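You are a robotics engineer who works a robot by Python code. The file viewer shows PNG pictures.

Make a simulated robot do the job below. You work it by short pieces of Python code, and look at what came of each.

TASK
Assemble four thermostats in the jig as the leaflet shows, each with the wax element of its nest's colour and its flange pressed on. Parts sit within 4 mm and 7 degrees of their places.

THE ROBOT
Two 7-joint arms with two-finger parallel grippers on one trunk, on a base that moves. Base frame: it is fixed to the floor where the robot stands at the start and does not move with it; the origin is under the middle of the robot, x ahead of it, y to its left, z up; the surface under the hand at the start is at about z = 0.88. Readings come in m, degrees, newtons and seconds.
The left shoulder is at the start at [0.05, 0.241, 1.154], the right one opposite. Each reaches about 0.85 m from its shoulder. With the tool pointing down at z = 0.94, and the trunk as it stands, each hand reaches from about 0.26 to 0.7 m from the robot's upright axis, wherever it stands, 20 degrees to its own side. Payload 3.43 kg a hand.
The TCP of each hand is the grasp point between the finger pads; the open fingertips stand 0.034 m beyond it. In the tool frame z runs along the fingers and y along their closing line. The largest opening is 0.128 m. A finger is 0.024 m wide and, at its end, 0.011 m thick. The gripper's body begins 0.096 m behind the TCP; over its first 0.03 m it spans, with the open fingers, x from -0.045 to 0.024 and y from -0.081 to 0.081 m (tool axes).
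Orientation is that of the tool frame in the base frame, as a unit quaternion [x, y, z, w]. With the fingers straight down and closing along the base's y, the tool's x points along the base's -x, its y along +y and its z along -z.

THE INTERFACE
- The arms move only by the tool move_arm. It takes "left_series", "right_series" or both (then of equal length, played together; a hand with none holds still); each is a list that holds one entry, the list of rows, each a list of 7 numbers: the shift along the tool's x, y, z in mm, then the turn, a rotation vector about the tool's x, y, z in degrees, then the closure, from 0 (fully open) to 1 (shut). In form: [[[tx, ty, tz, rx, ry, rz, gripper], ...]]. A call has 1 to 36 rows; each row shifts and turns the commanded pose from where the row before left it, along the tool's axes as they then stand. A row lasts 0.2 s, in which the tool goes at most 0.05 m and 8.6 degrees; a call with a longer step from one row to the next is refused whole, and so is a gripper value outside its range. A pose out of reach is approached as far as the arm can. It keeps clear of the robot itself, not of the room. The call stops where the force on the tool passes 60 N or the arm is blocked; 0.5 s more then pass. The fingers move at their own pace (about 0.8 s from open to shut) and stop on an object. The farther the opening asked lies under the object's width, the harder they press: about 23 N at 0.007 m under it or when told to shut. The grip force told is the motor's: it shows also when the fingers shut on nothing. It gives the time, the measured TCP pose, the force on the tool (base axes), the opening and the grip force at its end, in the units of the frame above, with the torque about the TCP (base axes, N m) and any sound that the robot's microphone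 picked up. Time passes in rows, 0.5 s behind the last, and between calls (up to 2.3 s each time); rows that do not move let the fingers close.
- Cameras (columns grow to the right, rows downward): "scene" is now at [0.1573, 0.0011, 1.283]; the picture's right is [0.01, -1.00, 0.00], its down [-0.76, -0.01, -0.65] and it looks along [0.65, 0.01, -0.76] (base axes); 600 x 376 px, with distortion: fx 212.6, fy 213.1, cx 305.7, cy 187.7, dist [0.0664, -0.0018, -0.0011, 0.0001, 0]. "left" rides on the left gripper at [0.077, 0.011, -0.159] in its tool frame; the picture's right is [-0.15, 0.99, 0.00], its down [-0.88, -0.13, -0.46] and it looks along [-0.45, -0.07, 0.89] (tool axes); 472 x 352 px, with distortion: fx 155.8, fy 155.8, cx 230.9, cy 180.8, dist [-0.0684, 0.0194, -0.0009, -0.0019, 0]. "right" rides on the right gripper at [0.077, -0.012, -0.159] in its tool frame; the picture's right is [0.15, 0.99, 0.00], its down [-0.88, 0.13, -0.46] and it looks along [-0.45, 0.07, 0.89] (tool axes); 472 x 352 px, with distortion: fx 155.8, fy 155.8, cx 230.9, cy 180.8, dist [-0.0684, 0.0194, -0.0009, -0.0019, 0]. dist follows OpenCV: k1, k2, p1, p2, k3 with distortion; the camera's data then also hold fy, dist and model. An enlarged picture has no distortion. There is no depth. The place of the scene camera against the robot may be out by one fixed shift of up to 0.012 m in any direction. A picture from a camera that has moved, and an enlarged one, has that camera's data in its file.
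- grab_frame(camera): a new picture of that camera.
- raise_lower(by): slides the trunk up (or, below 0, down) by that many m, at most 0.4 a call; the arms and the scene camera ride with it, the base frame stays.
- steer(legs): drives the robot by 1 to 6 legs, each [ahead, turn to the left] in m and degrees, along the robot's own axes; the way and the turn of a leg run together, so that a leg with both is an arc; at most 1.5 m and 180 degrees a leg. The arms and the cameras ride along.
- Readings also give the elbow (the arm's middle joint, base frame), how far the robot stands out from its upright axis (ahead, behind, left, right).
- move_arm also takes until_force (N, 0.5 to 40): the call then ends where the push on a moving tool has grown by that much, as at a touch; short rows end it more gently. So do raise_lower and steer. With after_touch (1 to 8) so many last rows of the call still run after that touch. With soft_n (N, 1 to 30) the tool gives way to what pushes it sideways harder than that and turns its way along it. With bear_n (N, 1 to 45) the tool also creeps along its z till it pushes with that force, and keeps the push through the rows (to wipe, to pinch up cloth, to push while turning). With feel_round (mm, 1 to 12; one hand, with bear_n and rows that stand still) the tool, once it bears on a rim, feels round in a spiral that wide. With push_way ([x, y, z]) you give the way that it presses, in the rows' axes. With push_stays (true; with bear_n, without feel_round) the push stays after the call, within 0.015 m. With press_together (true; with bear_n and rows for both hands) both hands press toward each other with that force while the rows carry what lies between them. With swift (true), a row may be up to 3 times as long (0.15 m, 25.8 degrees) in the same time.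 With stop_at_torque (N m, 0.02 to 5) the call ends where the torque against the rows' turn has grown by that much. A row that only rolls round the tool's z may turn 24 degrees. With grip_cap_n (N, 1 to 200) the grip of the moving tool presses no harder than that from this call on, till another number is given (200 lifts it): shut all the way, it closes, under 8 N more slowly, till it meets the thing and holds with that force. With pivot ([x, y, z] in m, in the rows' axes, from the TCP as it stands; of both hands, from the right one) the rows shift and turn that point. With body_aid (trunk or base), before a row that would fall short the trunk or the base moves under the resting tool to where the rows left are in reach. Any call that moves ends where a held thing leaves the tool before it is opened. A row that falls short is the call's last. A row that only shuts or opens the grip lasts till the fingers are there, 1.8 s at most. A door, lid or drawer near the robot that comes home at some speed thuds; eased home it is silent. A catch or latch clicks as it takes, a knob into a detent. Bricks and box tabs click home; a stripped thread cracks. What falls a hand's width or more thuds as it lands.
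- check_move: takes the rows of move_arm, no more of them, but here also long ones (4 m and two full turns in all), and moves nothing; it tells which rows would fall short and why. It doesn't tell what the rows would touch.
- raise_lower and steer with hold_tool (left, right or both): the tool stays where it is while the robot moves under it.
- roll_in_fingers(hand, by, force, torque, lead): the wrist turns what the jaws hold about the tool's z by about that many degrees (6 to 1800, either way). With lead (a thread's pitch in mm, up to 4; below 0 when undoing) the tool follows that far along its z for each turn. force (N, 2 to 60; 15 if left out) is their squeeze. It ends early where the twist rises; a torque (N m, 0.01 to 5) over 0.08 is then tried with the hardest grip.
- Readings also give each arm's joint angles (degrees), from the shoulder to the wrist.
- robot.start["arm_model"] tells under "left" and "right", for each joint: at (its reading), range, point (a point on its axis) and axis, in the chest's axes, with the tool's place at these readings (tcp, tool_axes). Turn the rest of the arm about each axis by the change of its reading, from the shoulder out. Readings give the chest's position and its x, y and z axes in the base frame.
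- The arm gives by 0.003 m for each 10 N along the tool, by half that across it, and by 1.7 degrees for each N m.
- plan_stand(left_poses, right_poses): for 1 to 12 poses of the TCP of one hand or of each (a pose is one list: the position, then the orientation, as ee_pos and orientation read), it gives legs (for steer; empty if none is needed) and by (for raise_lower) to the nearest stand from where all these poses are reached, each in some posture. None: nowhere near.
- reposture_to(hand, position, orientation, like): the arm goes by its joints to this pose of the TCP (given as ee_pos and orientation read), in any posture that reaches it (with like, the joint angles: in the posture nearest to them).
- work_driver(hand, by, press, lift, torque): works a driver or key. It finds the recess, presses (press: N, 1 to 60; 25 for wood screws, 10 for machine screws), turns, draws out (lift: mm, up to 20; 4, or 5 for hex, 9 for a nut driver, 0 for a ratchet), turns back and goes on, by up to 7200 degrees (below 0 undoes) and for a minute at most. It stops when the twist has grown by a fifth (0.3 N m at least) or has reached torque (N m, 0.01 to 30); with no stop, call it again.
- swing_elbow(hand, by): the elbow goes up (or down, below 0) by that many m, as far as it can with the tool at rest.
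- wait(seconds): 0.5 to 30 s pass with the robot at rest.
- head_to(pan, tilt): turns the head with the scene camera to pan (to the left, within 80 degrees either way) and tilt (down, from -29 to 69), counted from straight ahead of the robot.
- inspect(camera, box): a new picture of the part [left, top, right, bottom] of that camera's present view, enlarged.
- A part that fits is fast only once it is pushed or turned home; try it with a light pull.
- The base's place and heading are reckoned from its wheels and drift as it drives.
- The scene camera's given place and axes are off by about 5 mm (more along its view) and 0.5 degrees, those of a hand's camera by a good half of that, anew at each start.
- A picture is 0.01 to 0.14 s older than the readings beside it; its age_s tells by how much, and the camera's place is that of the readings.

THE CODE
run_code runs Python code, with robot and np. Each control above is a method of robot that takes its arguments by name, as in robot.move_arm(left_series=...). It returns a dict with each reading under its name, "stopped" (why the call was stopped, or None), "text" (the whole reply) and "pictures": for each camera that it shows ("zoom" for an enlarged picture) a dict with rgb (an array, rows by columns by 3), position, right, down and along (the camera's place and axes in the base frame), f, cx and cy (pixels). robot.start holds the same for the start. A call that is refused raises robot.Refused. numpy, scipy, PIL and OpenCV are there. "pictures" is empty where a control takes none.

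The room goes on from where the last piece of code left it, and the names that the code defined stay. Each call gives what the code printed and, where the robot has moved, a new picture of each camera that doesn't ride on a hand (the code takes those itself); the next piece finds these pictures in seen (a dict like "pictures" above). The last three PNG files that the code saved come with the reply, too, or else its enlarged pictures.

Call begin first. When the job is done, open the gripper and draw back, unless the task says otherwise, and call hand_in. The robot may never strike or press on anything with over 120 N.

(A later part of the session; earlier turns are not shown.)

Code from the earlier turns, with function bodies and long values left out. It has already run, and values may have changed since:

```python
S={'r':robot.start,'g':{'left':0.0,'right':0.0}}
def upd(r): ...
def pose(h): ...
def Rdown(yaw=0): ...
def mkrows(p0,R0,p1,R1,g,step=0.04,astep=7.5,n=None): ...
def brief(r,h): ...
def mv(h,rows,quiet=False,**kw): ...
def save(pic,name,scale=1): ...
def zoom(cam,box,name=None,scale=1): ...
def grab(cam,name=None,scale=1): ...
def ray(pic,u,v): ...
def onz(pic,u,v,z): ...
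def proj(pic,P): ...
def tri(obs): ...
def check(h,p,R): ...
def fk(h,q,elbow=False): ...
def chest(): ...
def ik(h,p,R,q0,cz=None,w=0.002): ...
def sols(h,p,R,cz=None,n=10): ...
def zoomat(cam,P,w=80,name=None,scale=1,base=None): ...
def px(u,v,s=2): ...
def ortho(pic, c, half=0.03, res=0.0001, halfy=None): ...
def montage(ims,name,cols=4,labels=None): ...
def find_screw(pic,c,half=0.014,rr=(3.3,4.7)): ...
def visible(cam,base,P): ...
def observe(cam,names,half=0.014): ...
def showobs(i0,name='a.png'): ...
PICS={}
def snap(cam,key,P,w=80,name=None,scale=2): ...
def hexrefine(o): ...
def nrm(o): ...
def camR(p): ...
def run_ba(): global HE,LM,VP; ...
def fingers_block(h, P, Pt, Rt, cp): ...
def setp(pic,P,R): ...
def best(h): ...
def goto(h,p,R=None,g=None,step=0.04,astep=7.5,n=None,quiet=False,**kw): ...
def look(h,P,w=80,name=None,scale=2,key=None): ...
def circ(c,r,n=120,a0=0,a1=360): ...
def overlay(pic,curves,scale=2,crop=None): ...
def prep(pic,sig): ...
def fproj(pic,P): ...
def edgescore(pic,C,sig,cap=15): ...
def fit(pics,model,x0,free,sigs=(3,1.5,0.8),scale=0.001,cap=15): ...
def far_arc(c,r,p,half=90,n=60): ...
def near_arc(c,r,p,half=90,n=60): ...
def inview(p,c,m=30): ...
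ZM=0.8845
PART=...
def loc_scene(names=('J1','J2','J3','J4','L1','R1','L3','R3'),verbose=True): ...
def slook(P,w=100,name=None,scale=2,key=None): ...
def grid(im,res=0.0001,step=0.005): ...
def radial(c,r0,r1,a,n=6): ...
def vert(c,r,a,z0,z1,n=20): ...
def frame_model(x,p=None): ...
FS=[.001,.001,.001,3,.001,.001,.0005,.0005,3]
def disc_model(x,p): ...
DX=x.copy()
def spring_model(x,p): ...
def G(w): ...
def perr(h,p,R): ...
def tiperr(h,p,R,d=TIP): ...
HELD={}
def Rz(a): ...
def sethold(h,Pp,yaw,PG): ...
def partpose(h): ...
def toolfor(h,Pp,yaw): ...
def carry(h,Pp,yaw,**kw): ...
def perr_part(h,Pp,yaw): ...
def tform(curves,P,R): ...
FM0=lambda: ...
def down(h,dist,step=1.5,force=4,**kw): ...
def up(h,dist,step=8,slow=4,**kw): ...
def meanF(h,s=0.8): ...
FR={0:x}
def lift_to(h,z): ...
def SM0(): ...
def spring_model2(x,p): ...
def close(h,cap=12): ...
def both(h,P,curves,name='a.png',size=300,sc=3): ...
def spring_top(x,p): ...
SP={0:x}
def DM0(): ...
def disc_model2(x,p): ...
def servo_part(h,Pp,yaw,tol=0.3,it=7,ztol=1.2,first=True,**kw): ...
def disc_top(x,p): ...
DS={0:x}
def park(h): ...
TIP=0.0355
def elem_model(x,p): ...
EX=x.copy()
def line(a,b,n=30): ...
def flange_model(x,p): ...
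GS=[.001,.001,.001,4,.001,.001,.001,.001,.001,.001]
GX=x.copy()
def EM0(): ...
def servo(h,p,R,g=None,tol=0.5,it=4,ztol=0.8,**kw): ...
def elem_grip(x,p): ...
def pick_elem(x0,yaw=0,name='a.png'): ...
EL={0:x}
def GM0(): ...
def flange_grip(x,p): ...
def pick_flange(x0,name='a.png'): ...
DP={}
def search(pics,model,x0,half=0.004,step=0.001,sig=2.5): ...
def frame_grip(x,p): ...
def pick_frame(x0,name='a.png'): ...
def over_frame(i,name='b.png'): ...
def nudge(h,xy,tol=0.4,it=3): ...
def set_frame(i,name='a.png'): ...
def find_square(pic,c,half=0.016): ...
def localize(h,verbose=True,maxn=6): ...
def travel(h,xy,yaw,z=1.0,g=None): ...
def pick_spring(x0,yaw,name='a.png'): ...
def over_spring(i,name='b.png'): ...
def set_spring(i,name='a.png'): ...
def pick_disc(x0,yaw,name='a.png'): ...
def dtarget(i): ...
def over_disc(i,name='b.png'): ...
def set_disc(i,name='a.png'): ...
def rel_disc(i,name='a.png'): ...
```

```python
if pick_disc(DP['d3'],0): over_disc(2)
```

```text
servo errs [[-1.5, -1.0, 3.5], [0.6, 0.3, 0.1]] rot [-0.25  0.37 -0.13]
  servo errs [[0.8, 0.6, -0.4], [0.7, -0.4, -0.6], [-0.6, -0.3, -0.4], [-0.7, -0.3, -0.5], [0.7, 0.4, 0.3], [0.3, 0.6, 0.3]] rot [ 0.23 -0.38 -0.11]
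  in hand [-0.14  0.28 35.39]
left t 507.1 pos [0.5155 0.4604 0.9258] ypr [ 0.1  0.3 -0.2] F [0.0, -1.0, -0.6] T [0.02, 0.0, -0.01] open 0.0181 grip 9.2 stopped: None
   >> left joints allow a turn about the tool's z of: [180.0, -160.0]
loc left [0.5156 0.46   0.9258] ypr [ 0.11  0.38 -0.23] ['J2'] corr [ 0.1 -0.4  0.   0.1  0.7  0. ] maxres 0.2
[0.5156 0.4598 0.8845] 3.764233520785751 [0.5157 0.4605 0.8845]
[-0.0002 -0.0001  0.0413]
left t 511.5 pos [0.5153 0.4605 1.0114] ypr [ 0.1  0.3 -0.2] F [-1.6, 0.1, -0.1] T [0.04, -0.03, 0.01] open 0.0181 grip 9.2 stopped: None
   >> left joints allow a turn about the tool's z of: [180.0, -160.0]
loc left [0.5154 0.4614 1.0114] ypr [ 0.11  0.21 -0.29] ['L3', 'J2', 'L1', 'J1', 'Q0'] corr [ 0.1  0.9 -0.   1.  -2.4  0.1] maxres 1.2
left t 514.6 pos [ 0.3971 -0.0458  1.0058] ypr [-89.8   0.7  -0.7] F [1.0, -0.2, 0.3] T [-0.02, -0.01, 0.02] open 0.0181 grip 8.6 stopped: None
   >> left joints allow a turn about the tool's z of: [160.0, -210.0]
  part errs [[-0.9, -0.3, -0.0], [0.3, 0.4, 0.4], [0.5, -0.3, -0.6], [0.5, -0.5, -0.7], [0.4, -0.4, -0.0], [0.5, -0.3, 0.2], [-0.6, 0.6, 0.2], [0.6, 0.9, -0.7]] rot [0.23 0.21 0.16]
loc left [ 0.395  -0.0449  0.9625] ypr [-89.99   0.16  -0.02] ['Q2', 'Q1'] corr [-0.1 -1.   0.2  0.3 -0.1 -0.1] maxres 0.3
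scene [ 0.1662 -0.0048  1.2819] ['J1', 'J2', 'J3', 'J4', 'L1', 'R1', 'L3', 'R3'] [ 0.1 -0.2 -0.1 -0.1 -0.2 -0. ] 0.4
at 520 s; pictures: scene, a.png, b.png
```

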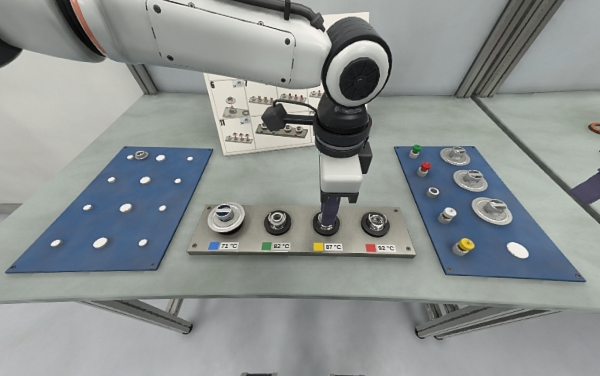

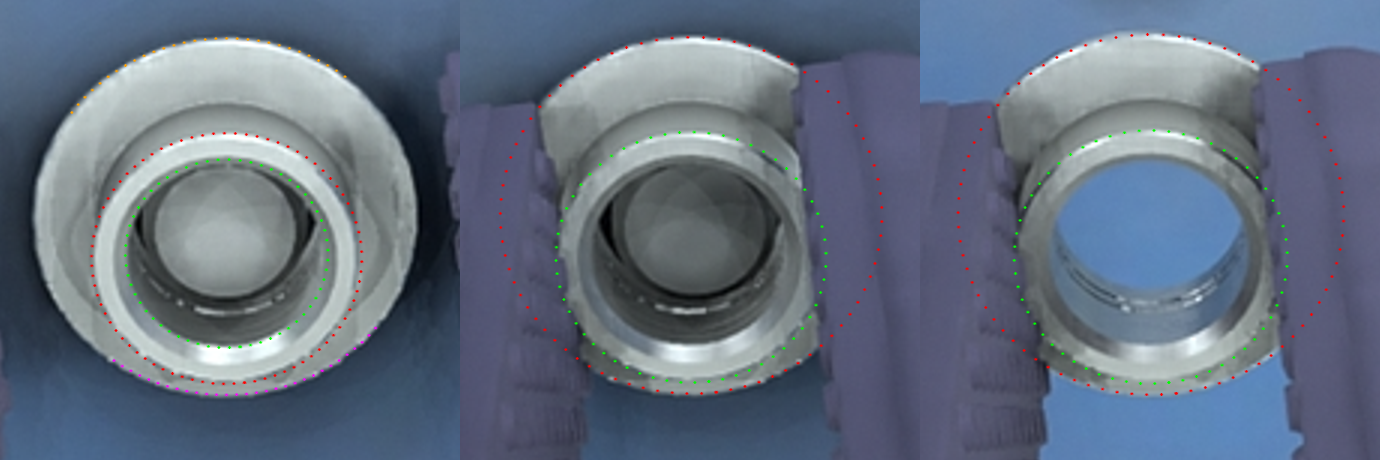

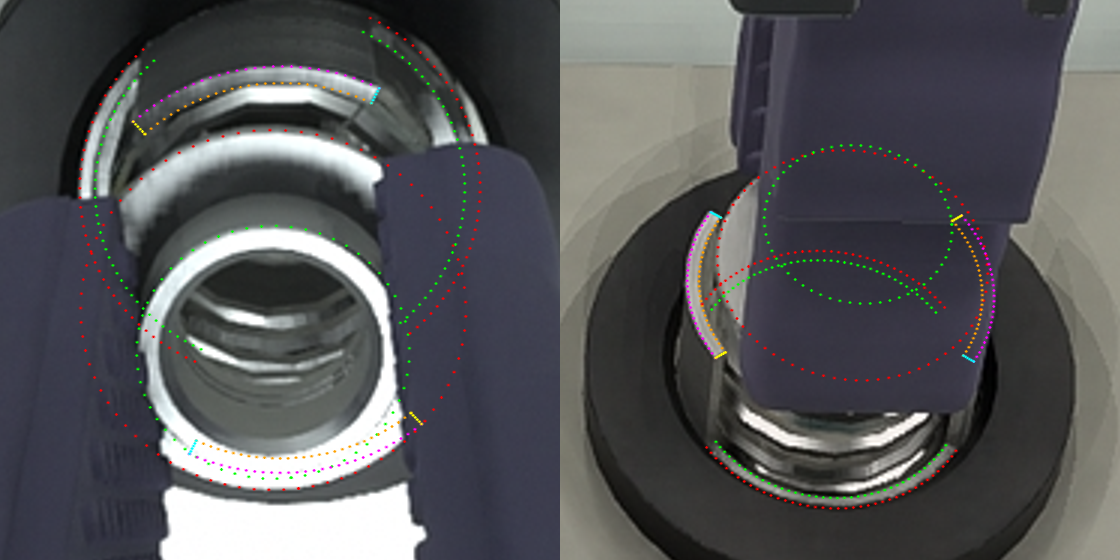

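```python
def recenter(h,Pp,yaw,tol=0.45,it=12,gn=0.5,ztol=1.5):
    log=[]
    for k in range(it+1):
        localize(h,False);e,a=perr_part(h,Pp,yaw);log.append(e.round(1).tolist())
        if np.linalg.norm(e[:2])<tol and abs(e[2])<ztol: print('  recenter',log);return True
        if k==it: break
        v=best(h)[1].inv().apply(e*gn)
        r=mv(h,[[float(v[0]),float(v[1]),float(v[2]),0,0,0,S['g'][h]]],quiet=True,until_force=3)
        if r['stopped']: brief(r,h);break
    print('  recenter failed',log);return False
T=dtarget(2)
if recenter('left',[T[0],T[1],0.9200],-90): set_disc(2)
```

```text
recenter [[0.6, 0.9, -1.2], [0.6, 0.8, -1.4], [0.5, -0.3, -0.3], [0.5, -0.4, -0.2], [-0.3, -0.3, -0.1]]
[ 0.3963 -0.0445  0.9141] None
  part errs [[-0.9, 0.3, 0.4], [0.2, -0.3, 0.6]] rot [0.29 0.23 0.09]
left t 524.4 pos [ 0.3949 -0.0418  0.9514] ypr [-90.    0.2  -0.1] F [-0.1, -0.2, 0.8] T [-0.06, 0.04, 0.0] open 0.0181 grip 9.0 stopped: stopped in row 5 (left hand): the force on the tool changed by as much as was asked; the commanded pose now lies on the row's line, as far along as the tool got
   >> left joints allow a turn about the tool's z of: [170.0, -200.0] | stopped in row 5 (left hand): the force on the tool changed by as much as was asked; the commanded pose now lies on the row's line, as far along as the tool got
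loc left [ 0.3953 -0.0429  0.9519] ypr [-89.93   0.18  -0.06] ['Q2', 'Q1'] corr [ 0.4 -1.1  0.5 -0.4 -1.1 -1.2] maxres 0.3
[ 0.3952 -0.043   0.9106]
loc left [ 0.3957 -0.0449  0.9861] ypr [-89.98   0.13  -0.08] ['Q2', 'Q1'] corr [ 0.  -0.5  0.2  1.5 -0.6 -0.3] maxres 0.3
loc left [ 0.4053 -0.0137  1.0113] ypr [-29.63   0.32   0.07] ['Q2', 'Q1', 'Q3', 'J3', 'Q0', 'J2'] corr [-0.6 -1.  -0.9  1.1 -1.3  3.5] maxres 1.1
scene [ 0.1662 -0.0048  1.2815] ['J1', 'J2', 'J3', 'J4', 'L1', 'R1', 'L3', 'R3'] [-0.1 -0.2 -0.   0.1 -0.3 -0. ] 0.4
disc [ 0.3953 -0.0432  0.9106] 16.621979502198673
frame [ 0.3957 -0.044   0.8941  0.3476] 49.78774045344457
at 530 s; pictures: scene, a.png
```

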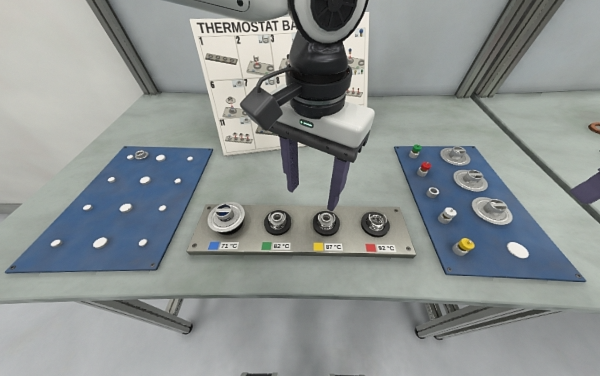

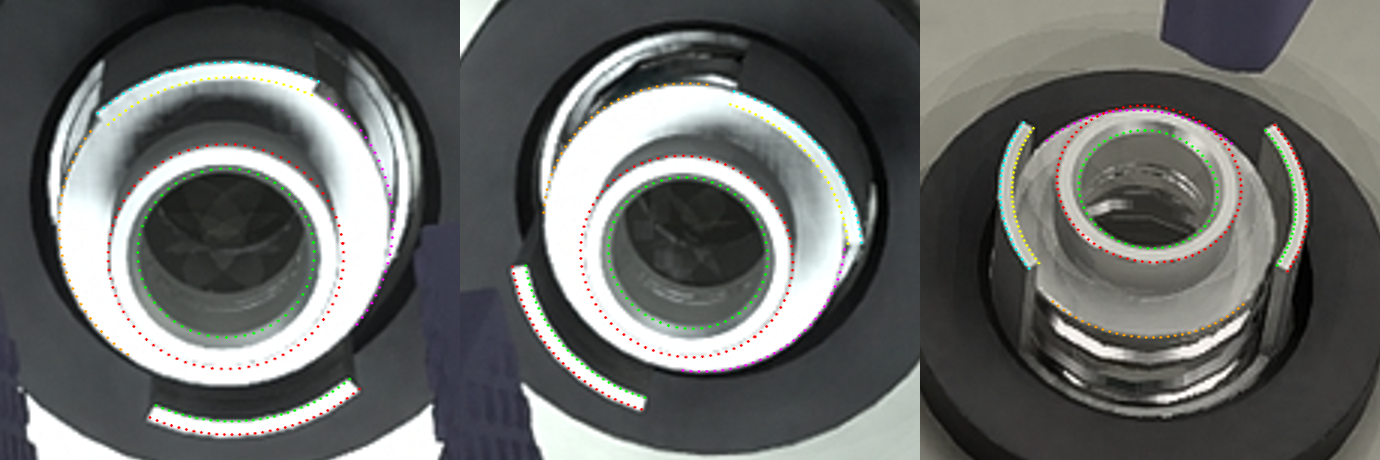

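```python
travel('left',[0.48,0.27],-60,1.01,G(0.036))
if pick_disc(DP['d4'],-90):
    carry('left',[0.47,0.2,0.97],-90,quiet=True)
    over_disc(3)
```

```text
servo errs [[-1.3, 1.8, 0.7], [0.9, -1.0, -0.7]] rot [-0.01  0.03  0.08]
  servo errs [[0.0, -0.0, 0.3]] rot [-0.06 -0.04  0.08]
  in hand [-0.28  0.12 35.38]
left t 538.6 pos [0.6042 0.4376 0.9254] ypr [-89.9   0.1  -0.1] F [0.3, 0.2, -0.6] T [-0.03, -0.02, 0.02] open 0.0192 grip 8.5 stopped: None
   >> left joints allow a turn about the tool's z of: [80.0, -260.0]
loc left [0.6043 0.4369 0.9258] ypr [-89.96   0.05  -0.04] ['L4'] corr [ 0.1 -0.7  0.4 -0.6 -0.5  0.7] maxres 0.1
[0.604  0.4367 0.8845] 4.800932027695459 [0.6041 0.4371 0.8845]
[-0.0002 -0.0003  0.0413]
left t 543.0 pos [0.6054 0.4386 1.0113] ypr [-89.9   0.1  -0.1] F [-0.1, 0.2, -0.2] T [-0.01, 0.0, 0.0] open 0.0192 grip 8.9 stopped: None
   >> left joints allow a turn about the tool's z of: [80.0, -270.0]
loc left [0.605  0.4379 1.011 ] ypr [-90.05   0.    -0.01] ['L4', 'L2'] corr [-0.4 -0.7 -0.3 -1.3 -1.3  2.4] maxres 1.0
left t 547.3 pos [ 0.3989 -0.1467  1.0103] ypr [-90.3  -0.1   0.1] F [0.2, 0.3, -0.1] T [-0.01, -0.02, 0.02] open 0.0192 grip 8.5 stopped: None
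   >> left joints allow a turn about the tool's z of: [160.0, -50.0]
  part errs [[1.3, 0.3, -0.4], [0.0, 0.1, -0.7]] rot [-0.38 -0.09  0.42]
loc left [ 0.3969 -0.1448  0.9625] ypr [-90.9    0.43  -0.14] ['Q3', 'Q2'] corr [-0.5  0.  -0.4 -0.4 -0.9  0.1] maxres 0.4
scene [ 0.166  -0.0046  1.281 ] ['J1', 'J2', 'J3', 'L1', 'R1', 'L3'] [-0.2 -0.  -0.1  0.2  0.1  0. ] 0.4
at 549 s; pictures: scene, a.png, b.png
```

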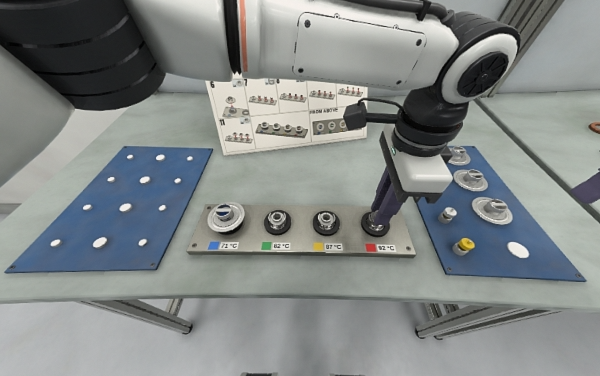

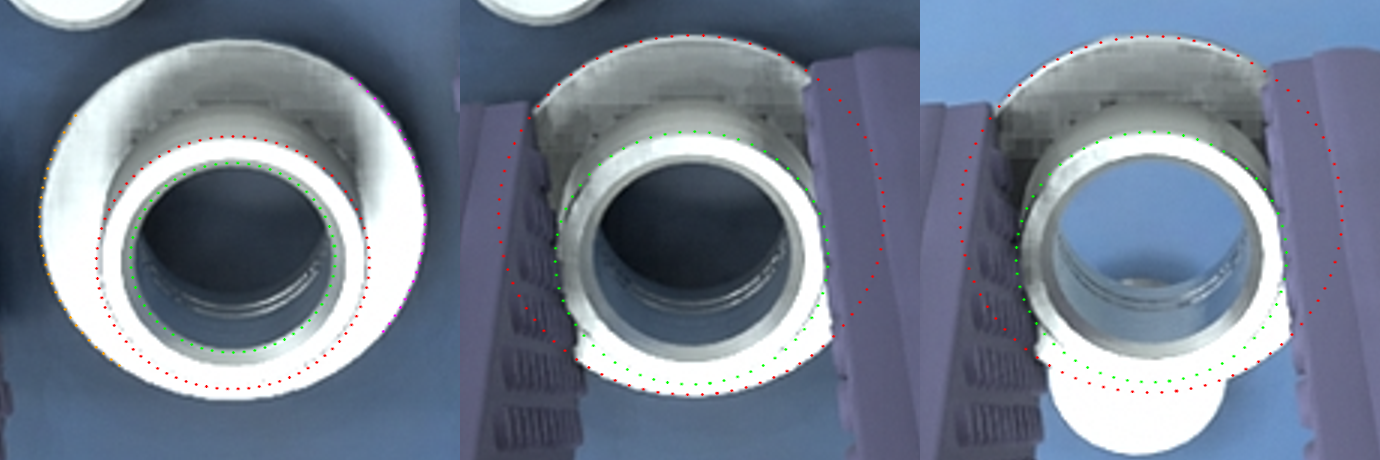

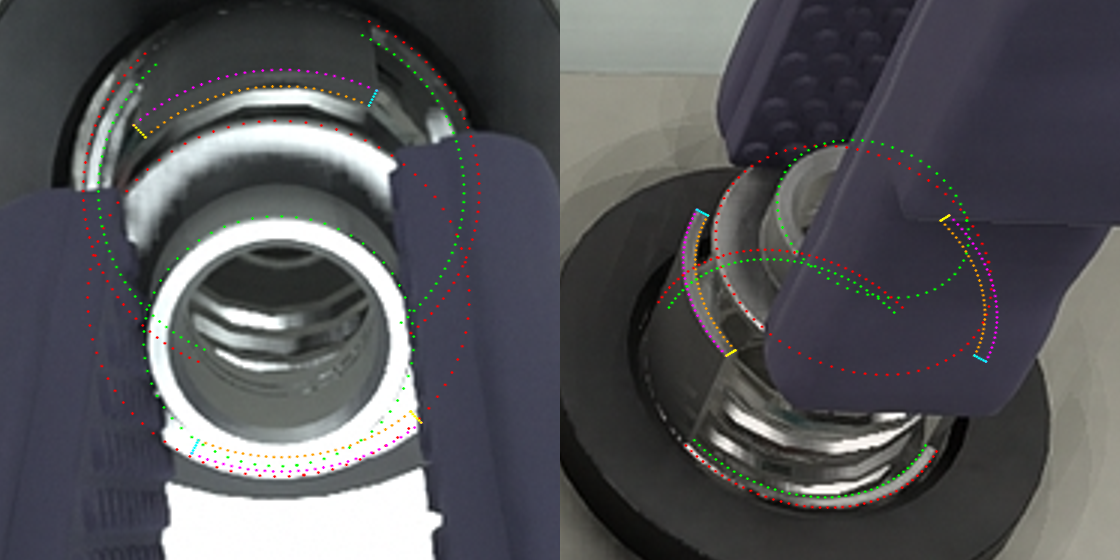

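```python
if set_disc(3):
    goto('left',[0.40,0.15,1.03],Rdown(-10),quiet=True);park('left')
```

```text
[ 0.3956 -0.1436  0.9155] None
  part errs [[0.9, -1.0, -1.0], [0.0, -0.5, -0.3], [-0.1, -0.5, -0.3], [-0.1, -0.5, -0.4], [-0.1, -0.5, 0.4], [-0.1, 0.5, 0.7]] rot [-0.47 -0.05  0.52]
left t 554.4 pos [ 0.3965 -0.1444  0.9527] ypr [-90.9   0.5  -0. ] F [0.5, -0.4, 0.4] T [0.03, -0.03, -0.01] open 0.0192 grip 8.6 stopped: stopped in row 5 (left hand): the force on the tool changed by as much as was asked; the commanded pose now lies on the row's line, as far along as the tool got
   >> left joints allow a turn about the tool's z of: [160.0, -60.0] | stopped in row 5 (left hand): the force on the tool changed by as much as was asked; the commanded pose now lies on the row's line, as far along as the tool got
loc left [ 0.3969 -0.1453  0.952 ] ypr [-90.98   0.38  -0.07] ['Q3', 'Q2'] corr [ 0.4 -0.9 -0.7  1.2 -1.9  1.5] maxres 0.3
[ 0.3965 -0.1452  0.9107]
loc left [ 0.3963 -0.1462  0.9862] ypr [-90.93   0.46  -0.  ] ['Q3', 'Q2', 'R3'] corr [ 0.5  0.3  0.1 -0.  -0.5  0.8] maxres 0.7
loc left [ 0.4078 -0.1147  1.0097] ypr [-29.93  -0.23  -0.16] ['Q3', 'J3', 'Q2', 'R1', 'Q1', 'R2'] corr [-0.1 -1.   0.5 -1.9  1.4  2.3] maxres 0.8
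scene [ 0.1661 -0.0046  1.2819] ['J1', 'J2', 'J3', 'J4', 'L1', 'R1', 'L3'] [-0.1  0.  -0.   0.2  0.1 -0.1] 0.3
disc [ 0.3965 -0.1451  0.9105] 16.957752850590886
frame [ 0.3963 -0.1443  0.8943 -0.796 ] 52.91486425895828
at 563 s; pictures: scene, a.png
```

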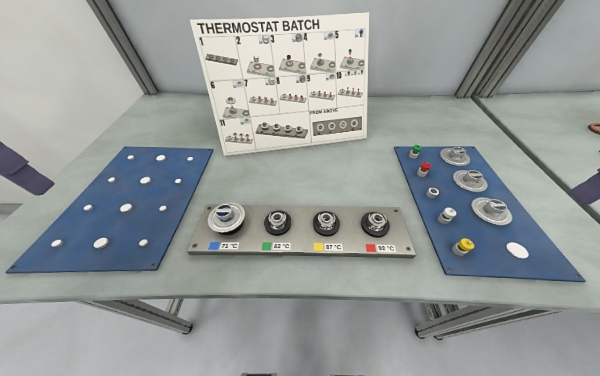

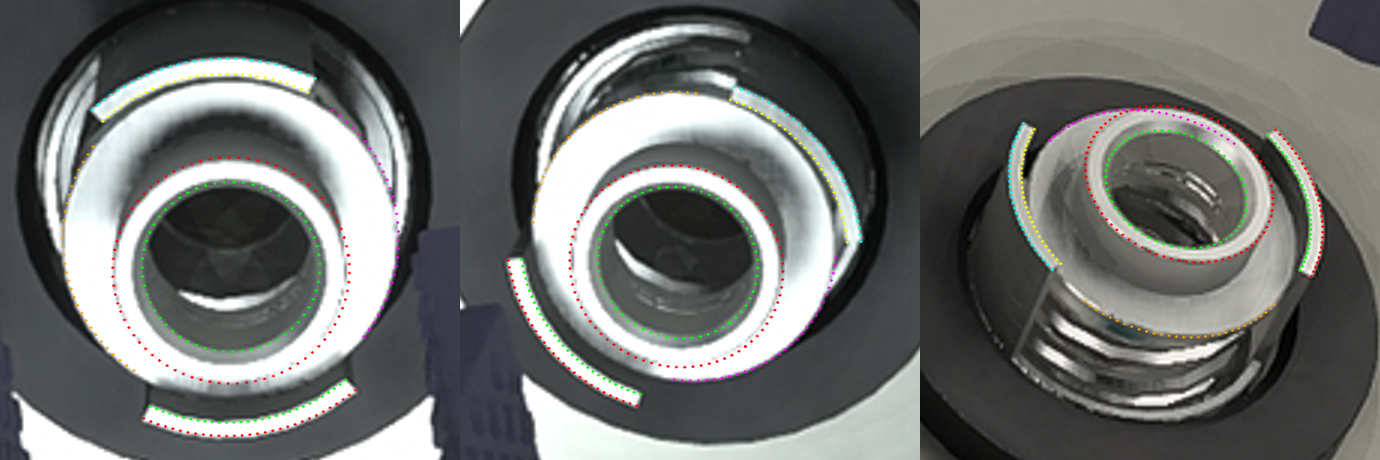

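```python
EP={};GP={}
for k in ['ey','er','eg']:
    x=search(PICS[k],elem_model,[PART[k][0]+.001,-.2943,ZM]+list(EX[3:]),half=0.003)
    x,s=fit(PICS[k],elem_model,x,[0,1],sigs=(2,1));EP[k]=x;print(k,x[:3],s/len(PICS[k]))
for k in ['g2','g3','g4']:
    x,s=fit(PICS[k],flange_model,[PART[k][0]+.001,PART[k][1],ZM,0]+list(GX[4:]),[0,1,3],sigs=(4,2,1),scale=GS);GP[k]=x;print(k,x[:4],s/len(PICS[k]))
def over_elem(i,name='b.png'):
    D=DS[i]
    carry('right',[D[0],D[1],0.955],0)
    carry('right',[D[0],D[1],0.935],0,quiet=True)
    servo_part('right',[D[0],D[1],0.9255],0,tol=0.5,it=3,until_force=3)
    recenter('right',[D[0],D[1],0.9255],0,tol=0.5);localize('right')
    both('right',[D[0],D[1],.932],tform(EM0(),*partpose('right'))+tform(DM0(),D[:3],Rz(0)),name,size=280)
if pick_elem(EP['eg']):
    lift_to('right',1.015)
    carry('right',[0.48,-0.2,0.957],0,quiet=True)
    over_elem(1)
```

```text
ey [ 0.3513 -0.2946  0.8845] 3.1599886067405567
er [ 0.5551 -0.2941  0.8845] 3.406712775072759
eg [ 0.6231 -0.2942  0.8845] 1.6049119371410412
g2 [ 0.4432 -0.3995  0.8845  0.0076] 7.7846925533128655
g3 [ 0.5302 -0.3973  0.8845 -1.9137] 8.846897288451025
g4 [ 0.617  -0.3991  0.8845  0.9224] 7.221687770252593
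  servo errs [[-1.2, -1.2, -1.5], [-0.1, -0.2, 0.8]] rot [ 0.02  0.24 -0.19]
  servo errs [[-0.6, -0.4, -1.2], [-0.8, 0.1, -0.4], [0.1, 1.1, 0.7], [-0.4, -0.2, -0.1]] rot [0.05 0.25 0.37]
right t 572.8 pos [ 0.6227 -0.2942  0.9435] ypr [-0.2 -0.2  0.1] F [-0.4, -0.2, 0.0] T [0.0, -0.04, 0.02] open 0.019 grip 11.0 stopped: None
   >> right joints allow a turn about the tool's z of: [150.0, -190.0]
loc right [ 0.6237 -0.2938  0.9433] ypr [-0.36 -0.27 -0.05] ['R4'] corr [ 1.   0.4 -0.2  3.  -0.7  2.2] maxres 0.3
[ 0.623  -0.2938  0.8845  0.0301  0.0216  0.0098  0.038 ] 3.2306129910152013 [ 0.6231 -0.2942  0.8845  0.0301  0.0216  0.0098  0.038 ]
[0.0009 0.0001 0.0588]
right t 576.5 pos [ 0.6251 -0.2941  0.9984] ypr [-0.2 -0.2  0.1] F [-0.1, 0.2, -0.3] T [-0.01, 0.03, 0.0] open 0.019 grip 11.3 stopped: None
   >> right joints allow a turn about the tool's z of: [150.0, -190.0]
loc right [ 0.6247 -0.2942  0.9973] ypr [-0.3  -0.14 -0.01] ['R4', 'J4'] corr [-0.4 -0.1 -1.1  2.2  1.5  1.3] maxres 0.4
right t 580.3 pos [0.3938 0.0539 1.0159] ypr [-0.5 -0.1 -0.1] F [-0.1, -0.9, 0.0] T [0.04, 0.0, -0.03] open 0.019 grip 11.1 stopped: None
   >> right joints allow a turn about the tool's z of: [120.0, -260.0]
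  part errs [[-0.2, -0.2, 0.8]] rot [-0.11 -0.2  -0.01]
  recenter [[-0.2, -0.2, 0.8]]
loc right [0.3958 0.055  0.9834] ypr [-0.35 -0.07  0.06] ['Q1', 'Q2', 'Q0', 'J2', 'J1', 'Q3'] corr [-0.4  0.5  0.2  1.   0.8  2.1] maxres 0.6
scene [ 0.1663 -0.0046  1.281 ] ['J1', 'J2', 'J3', 'J4', 'L1', 'R1', 'R3'] [-0.  -0.   0.  -0.3  0.1 -0.1] 0.6
at 582 s; pictures: scene, a.png, b.png
```

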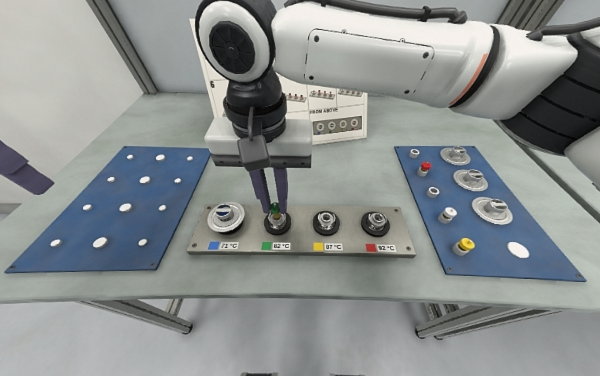

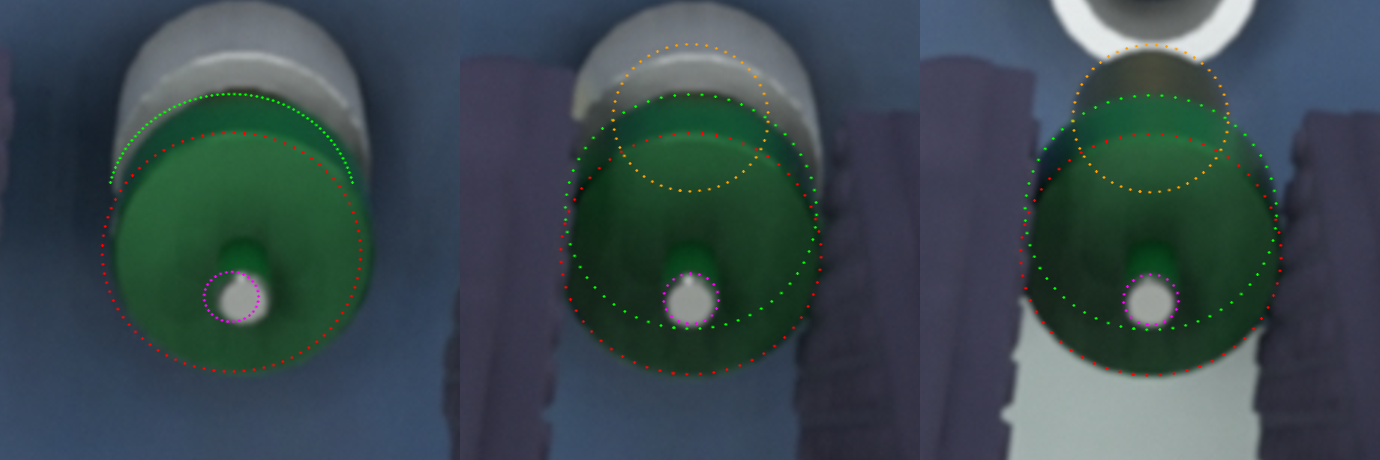

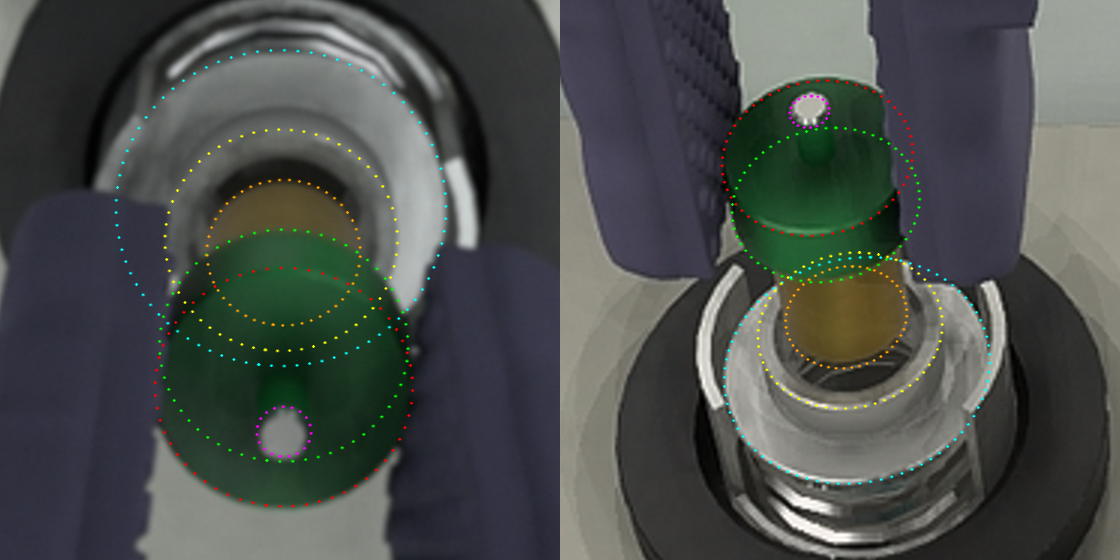

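```python
def set_elem(i,name='a.png'):
    D=DS[i];T=0.5*(D[:2]+FR[i][:2])
    r=down('right',8,force=3,quiet=True);localize('right',False);print(partpose('right')[0],r['stopped'])
    if not r['stopped']: r=servo_part('right',[T[0],T[1],0.905],0,tol=0.55,it=3,until_force=3)
    if not r['stopped']: r=down('right',7,force=3)
    localize('right');P=partpose('right')[0];print(P)
    if abs(P[2]-0.9009)>0.0013:
        print('NOT SEATED');both('right',[D[0],D[1],.925],tform(EM0(),*partpose('right'))+tform(DM0(),D[:3],Rz(0)),name);return False
    nudge('right',T,tol=0.7,it=2)
    mv('right',[[0,0,0,0,0,0,G(0.034)]],quiet=True)
    up('right',50,quiet=True)
    z=look('right',[D[0],D[1],.925],80);z2=slook([D[0],D[1],.925],100)
    x,s=fit([z,z2],elem_model,[D[0],D[1],.9007]+list(EX[3:]),[0,1,2],sigs=(1.5,.8));print('elem',x[:3],s)
    F2,s=fit([z,z2],lambda x,p:frame_model(x)[:4]+frame_model(x)[6:10],FR[i],[0,1,3],sigs=(1.5,.8),scale=FS);print('frame',F2[:4],s)
    EL[i]=x;FR[i]=F2
    montage([overlay(p,elem_model(x,p)+frame_model(F2)[:2]+frame_model(F2)[6:8],3,(np.array([D[0],D[1],.92]),280)) for p in (z,z2)],name,2);return True
set_elem(1)
```

```text
[0.3965 0.054  0.9164] None
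  part errs [[-0.4, -0.0, 0.9]] rot [-0.05  0.44 -0.  ]
right t 585.5 pos [0.397  0.0543 0.9592] ypr [-0.3 -0.7  0. ] F [-0.6, 0.2, 0.2] T [-0.02, -0.01, -0.04] open 0.019 grip 11.2 stopped: stopped in row 5 (right hand): the force on the tool changed by as much as was asked; the commanded pose now lies on the row's line, as far along as the tool got
   >> right joints allow a turn about the tool's z of: [80.0, -260.0] | stopped in row 5 (right hand): the force on the tool changed by as much as was asked; the commanded pose now lies on the row's line, as far along as the tool got
loc right [0.3961 0.0542 0.9591] ypr [-0.35 -0.63  0.01] ['Q1', 'Q2', 'Q0', 'J2', 'J1', 'Q3'] corr [-0.9 -0.1 -0.1 -0.1  1.   0.1] maxres 1.0
[0.3958 0.0543 0.9003]
after nudge [0.3952 0.0549 0.9004] [0.9, 0.0, 0.6]
loc right [0.3957 0.0557 1.0094] ypr [-0.37 -0.61 -0.  ] ['Q1', 'Q2', 'Q0', 'J2', 'J1', 'Q3'] corr [-0.7 -1.  -0.1  0.1 -0.7  2.5] maxres 0.7
scene [ 0.1662 -0.0046  1.281 ] ['J1', 'J2', 'J3', 'J4', 'L1', 'R1', 'R3'] [ 0.1  0.   0.  -0.3  0.2 -0.1] 0.6
elem [0.3948 0.0551 0.9005] 6.234548655932833
frame [0.3955 0.0552 0.8943 0.0986] 24.648145545831422
at 588 s; pictures: scene, a.png
```

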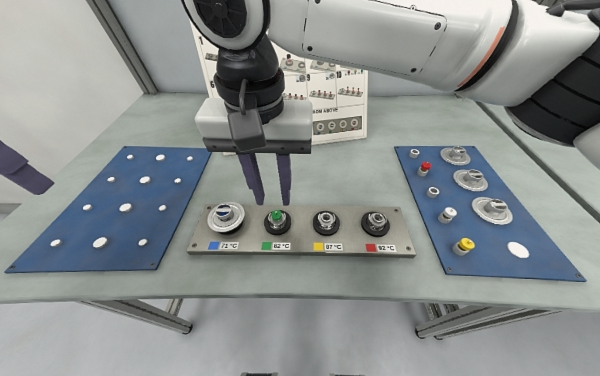

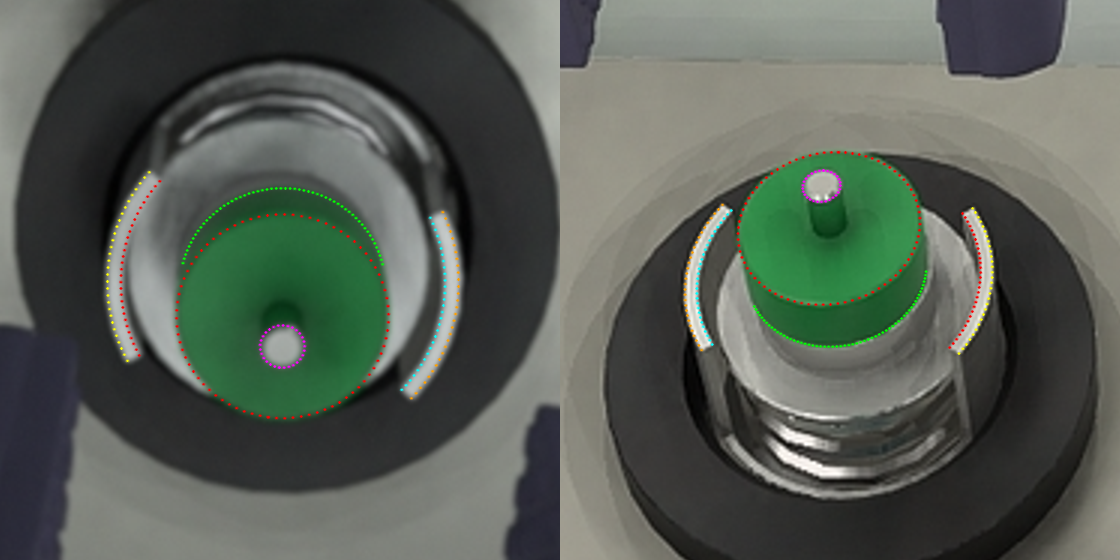

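```python
if pick_elem(EP['ey']):
    lift_to('right',1.015)
    over_elem(2)
```

```text
servo errs [[-1.6, 0.3, 1.2], [-0.5, 0.2, 0.2]] rot [ 0.03 -0.04 -0.09]
  servo errs [[0.3, -0.9, -0.9], [0.4, 0.2, -0.8], [0.3, 0.4, -0.1], [0.4, 0.4, 0.2], [-0.3, 0.5, 0.2]] rot [ 0.   -0.09 -0.09]
right t 596.8 pos [ 0.3517 -0.2951  0.943 ] ypr [ 0.1  0.1 -0.1] F [-0.3, 0.3, 0.3] T [-0.01, 0.0, 0.02] open 0.0189 grip 11.1 stopped: None
   >> right joints allow a turn about the tool's z of: [110.0, -220.0]
loc right [ 0.3519 -0.295   0.9427] ypr [ 0.11  0.09 -0.01] ['R1', 'J3', 'Q3', 'R2', 'Q2', 'Q1'] corr [ 0.2  0.1 -0.3 -1.8 -0.4  0.2] maxres 1.1
[ 0.3513 -0.295   0.8845  0.0301  0.0216  0.0098  0.038 ] 3.36907394397634 [ 0.3513 -0.2946  0.8845  0.0301  0.0216  0.0098  0.038 ]
[ 0.0005 -0.      0.0582]
right t 600.5 pos [ 0.3503 -0.294   0.9985] ypr [0.1 0.2 0. ] F [0.7, -0.8, 0.3] T [0.03, 0.02, 0.01] open 0.0189 grip 11.0 stopped: None
   >> right joints allow a turn about the tool's z of: [110.0, -230.0]
loc right [ 0.3516 -0.2942  0.998 ] ypr [ 0.1   0.13 -0.02] ['R1', 'J3', 'Q3', 'R2', 'Q2', 'Q1'] corr [ 1.3 -0.2 -0.5  0.4 -1.8  0.2] maxres 0.6
right t 602.9 pos [ 0.3959 -0.0438  1.0126] ypr [-0.1 -0.  -0.3] F [0.7, -0.2, -1.0] T [0.0, -0.02, -0.03] open 0.0189 grip 11.4 stopped: None
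   >> right joints allow a turn about the tool's z of: [90.0, -250.0]
  part errs [[-0.8, 0.9, -0.5], [-0.9, -0.0, -0.0], [-0.8, 0.1, -0.1], [0.1, 0.2, -0.1]] rot [0.28 0.11 0.08]
  recenter [[0.1, 0.2, -0.1]]
loc right [ 0.3957 -0.0431  0.9837] ypr [ 0.03 -0.02 -0.3 ] ['Q2', 'Q3', 'Q1', 'J4', 'J3', 'Q0'] corr [-0.  -0.9 -0.4 -0.8 -0.4 -2.5] maxres 1.0
scene [ 0.1662 -0.0048  1.2784] ['J1', 'J2', 'J3', 'J4', 'L1', 'R1', 'L3', 'R3'] [-0.  -0.2 -0.  -0.2 -0.1  0.1] 0.4
at 606 s; pictures: scene, a.png, b.png
```

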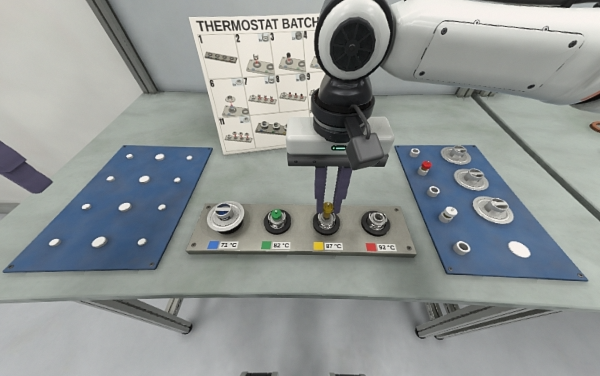

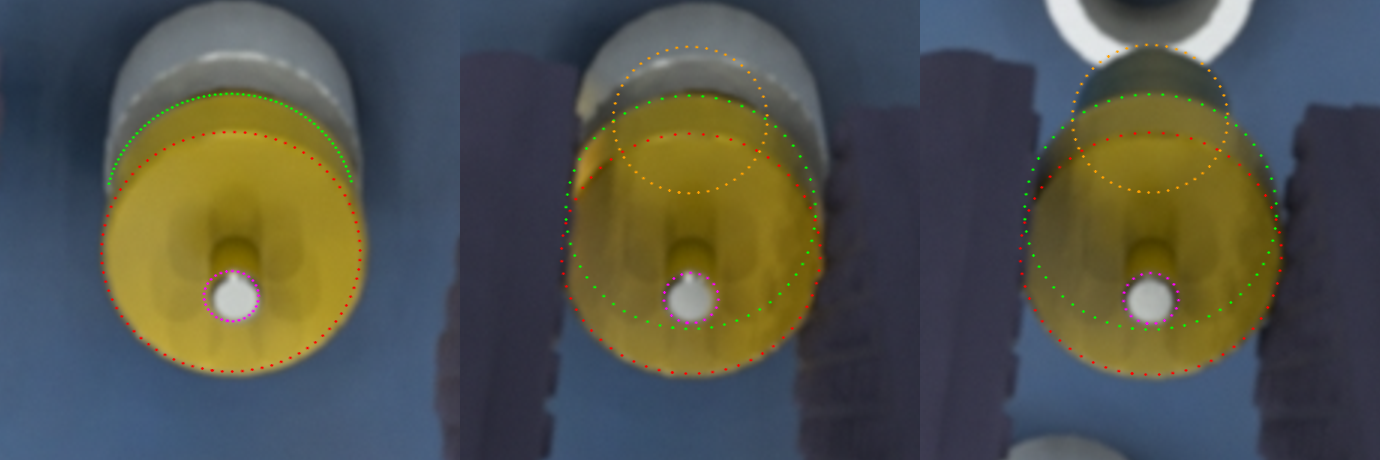

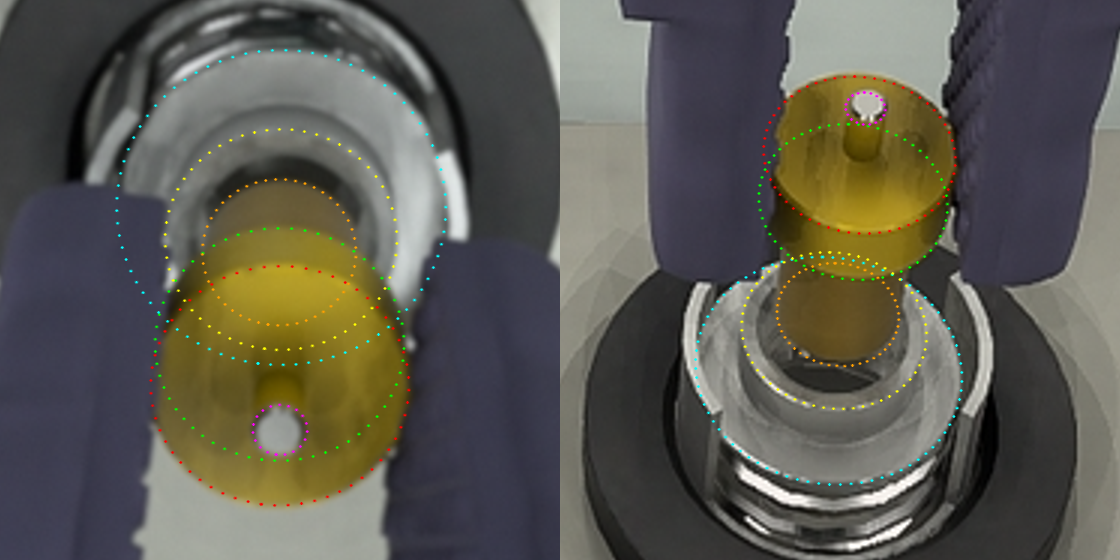

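```python
if set_elem(2,'c.png'):
    if pick_elem(EP['er']):
        lift_to('right',1.015)
        over_elem(3)
```

```text
[ 0.3954 -0.0434  0.9191] None
  part errs [[0.3, -0.4, 0.5]] rot [-0.14  0.12  0.08]
right t 609.7 pos [ 0.3957 -0.0433  0.9581] ypr [-0.1 -0.1  0.1] F [-0.5, 0.0, 0.8] T [-0.01, 0.03, -0.02] open 0.0189 grip 11.1 stopped: stopped in row 5 (right hand): the force on the tool changed by as much as was asked; the commanded pose now lies on the row's line, as far along as the tool got
   >> right joints allow a turn about the tool's z of: [90.0, -250.0] | stopped in row 5 (right hand): the force on the tool changed by as much as was asked; the commanded pose now lies on the row's line, as far along as the tool got
loc right [ 0.3957 -0.0426  0.9583] ypr [0.02 0.01 0.17] ['Q2', 'Q3', 'J4', 'J3', 'Q0', 'R1'] corr [-0.   0.7  0.2 -0.9  2.2 -2.4] maxres 0.8
[ 0.3952 -0.0424  0.9002]
after nudge [ 0.3951 -0.0436  0.9002] [-0.4, 0.5, 1.7]
loc right [ 0.3964 -0.045   1.0079] ypr [0.01 0.   0.26] ['Q2', 'Q3', 'Q1', 'J4', 'J3', 'Q0'] corr [ 0.1 -1.1 -1.2 -0.6  0.  -2.2] maxres 1.4
scene [ 0.1661 -0.0047  1.2784] ['J1', 'J2', 'J3', 'J4', 'L1', 'R1', 'L3', 'R3'] [ 0.  -0.1  0.  -0.1 -0.1 -0. ] 0.4
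elem [ 0.3948 -0.0443  0.9009] 6.074545535562844
frame [ 0.3957 -0.0439  0.8941  0.3237] 25.661346470918893
  servo errs [[0.3, -0.8, 0.3]] rot [ 0.1  -0.14 -0.17]
  servo errs [[-1.0, 0.2, 0.0], [-1.0, 0.3, 0.1], [-0.1, -0.3, 0.4]] rot [ 0.11 -0.02  0.34]
right t 620.3 pos [ 0.5558 -0.2928  0.9434] ypr [-0.3 -0.  -0.1] F [-0.9, -1.0, 0.4] T [-0.02, 0.04, 0.01] open 0.0189 grip 11.3 stopped: None
   >> right joints allow a turn about the tool's z of: [140.0, -200.0]
loc right [ 0.5549 -0.2938  0.9428] ypr [-0.35  0.03 -0.14] ['J4'] corr [-0.9 -1.  -0.6  0.5  0.5  0.2] maxres 0.1
[ 0.5555 -0.2939  0.8845  0.0301  0.0216  0.0098  0.038 ] 3.021638894534638 [ 0.5551 -0.2941  0.8845  0.0301  0.0216  0.0098  0.038 ]
[-0.0007  0.0001  0.0583]
right t 623.8 pos [ 0.5545 -0.2946  0.9977] ypr [-0.3 -0.  -0.1] F [0.4, -0.8, -0.3] T [0.0, 0.01, 0.0] open 0.0189 grip 11.3 stopped: None
   >> right joints allow a turn about the tool's z of: [140.0, -200.0]
loc right [ 0.554  -0.2938  0.9972] ypr [-0.3  -0.   -0.09] ['J4', 'R4'] corr [-0.5  0.8 -0.5 -0.4 -0.1 -0.8] maxres 0.6
right t 626.1 pos [ 0.3915 -0.145   1.0141] ypr [-0.3 -0.  -0.2] F [-0.1, -0.2, -0.1] T [-0.01, -0.02, 0.01] open 0.0189 grip 10.8 stopped: None
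   >> right joints allow a turn about the tool's z of: [100.0, -240.0]
  part errs [[-0.1, 0.5, -0.3]] rot [-0.04  0.04 -0.04]
  recenter [[-0.1, 0.5, -0.3], [-0.4, -0.3, -0.0]]
loc right [ 0.3962 -0.1448  0.9838] ypr [-0.32  0.01 -0.08] ['Q3', 'J4', 'J3', 'Q2', 'R1', 'Q1'] corr [ 0.6 -0.6  0.5  1.3  0.1  1.6] maxres 1.1
scene [ 0.1661 -0.0047  1.2788] ['J1', 'J2', 'J3', 'L1', 'R1', 'L3'] [-0.1 -0.1 -0.   0.2 -0.  -0. ] 0.3
at 628 s; pictures: scene, c.png, a.png, b.png
```

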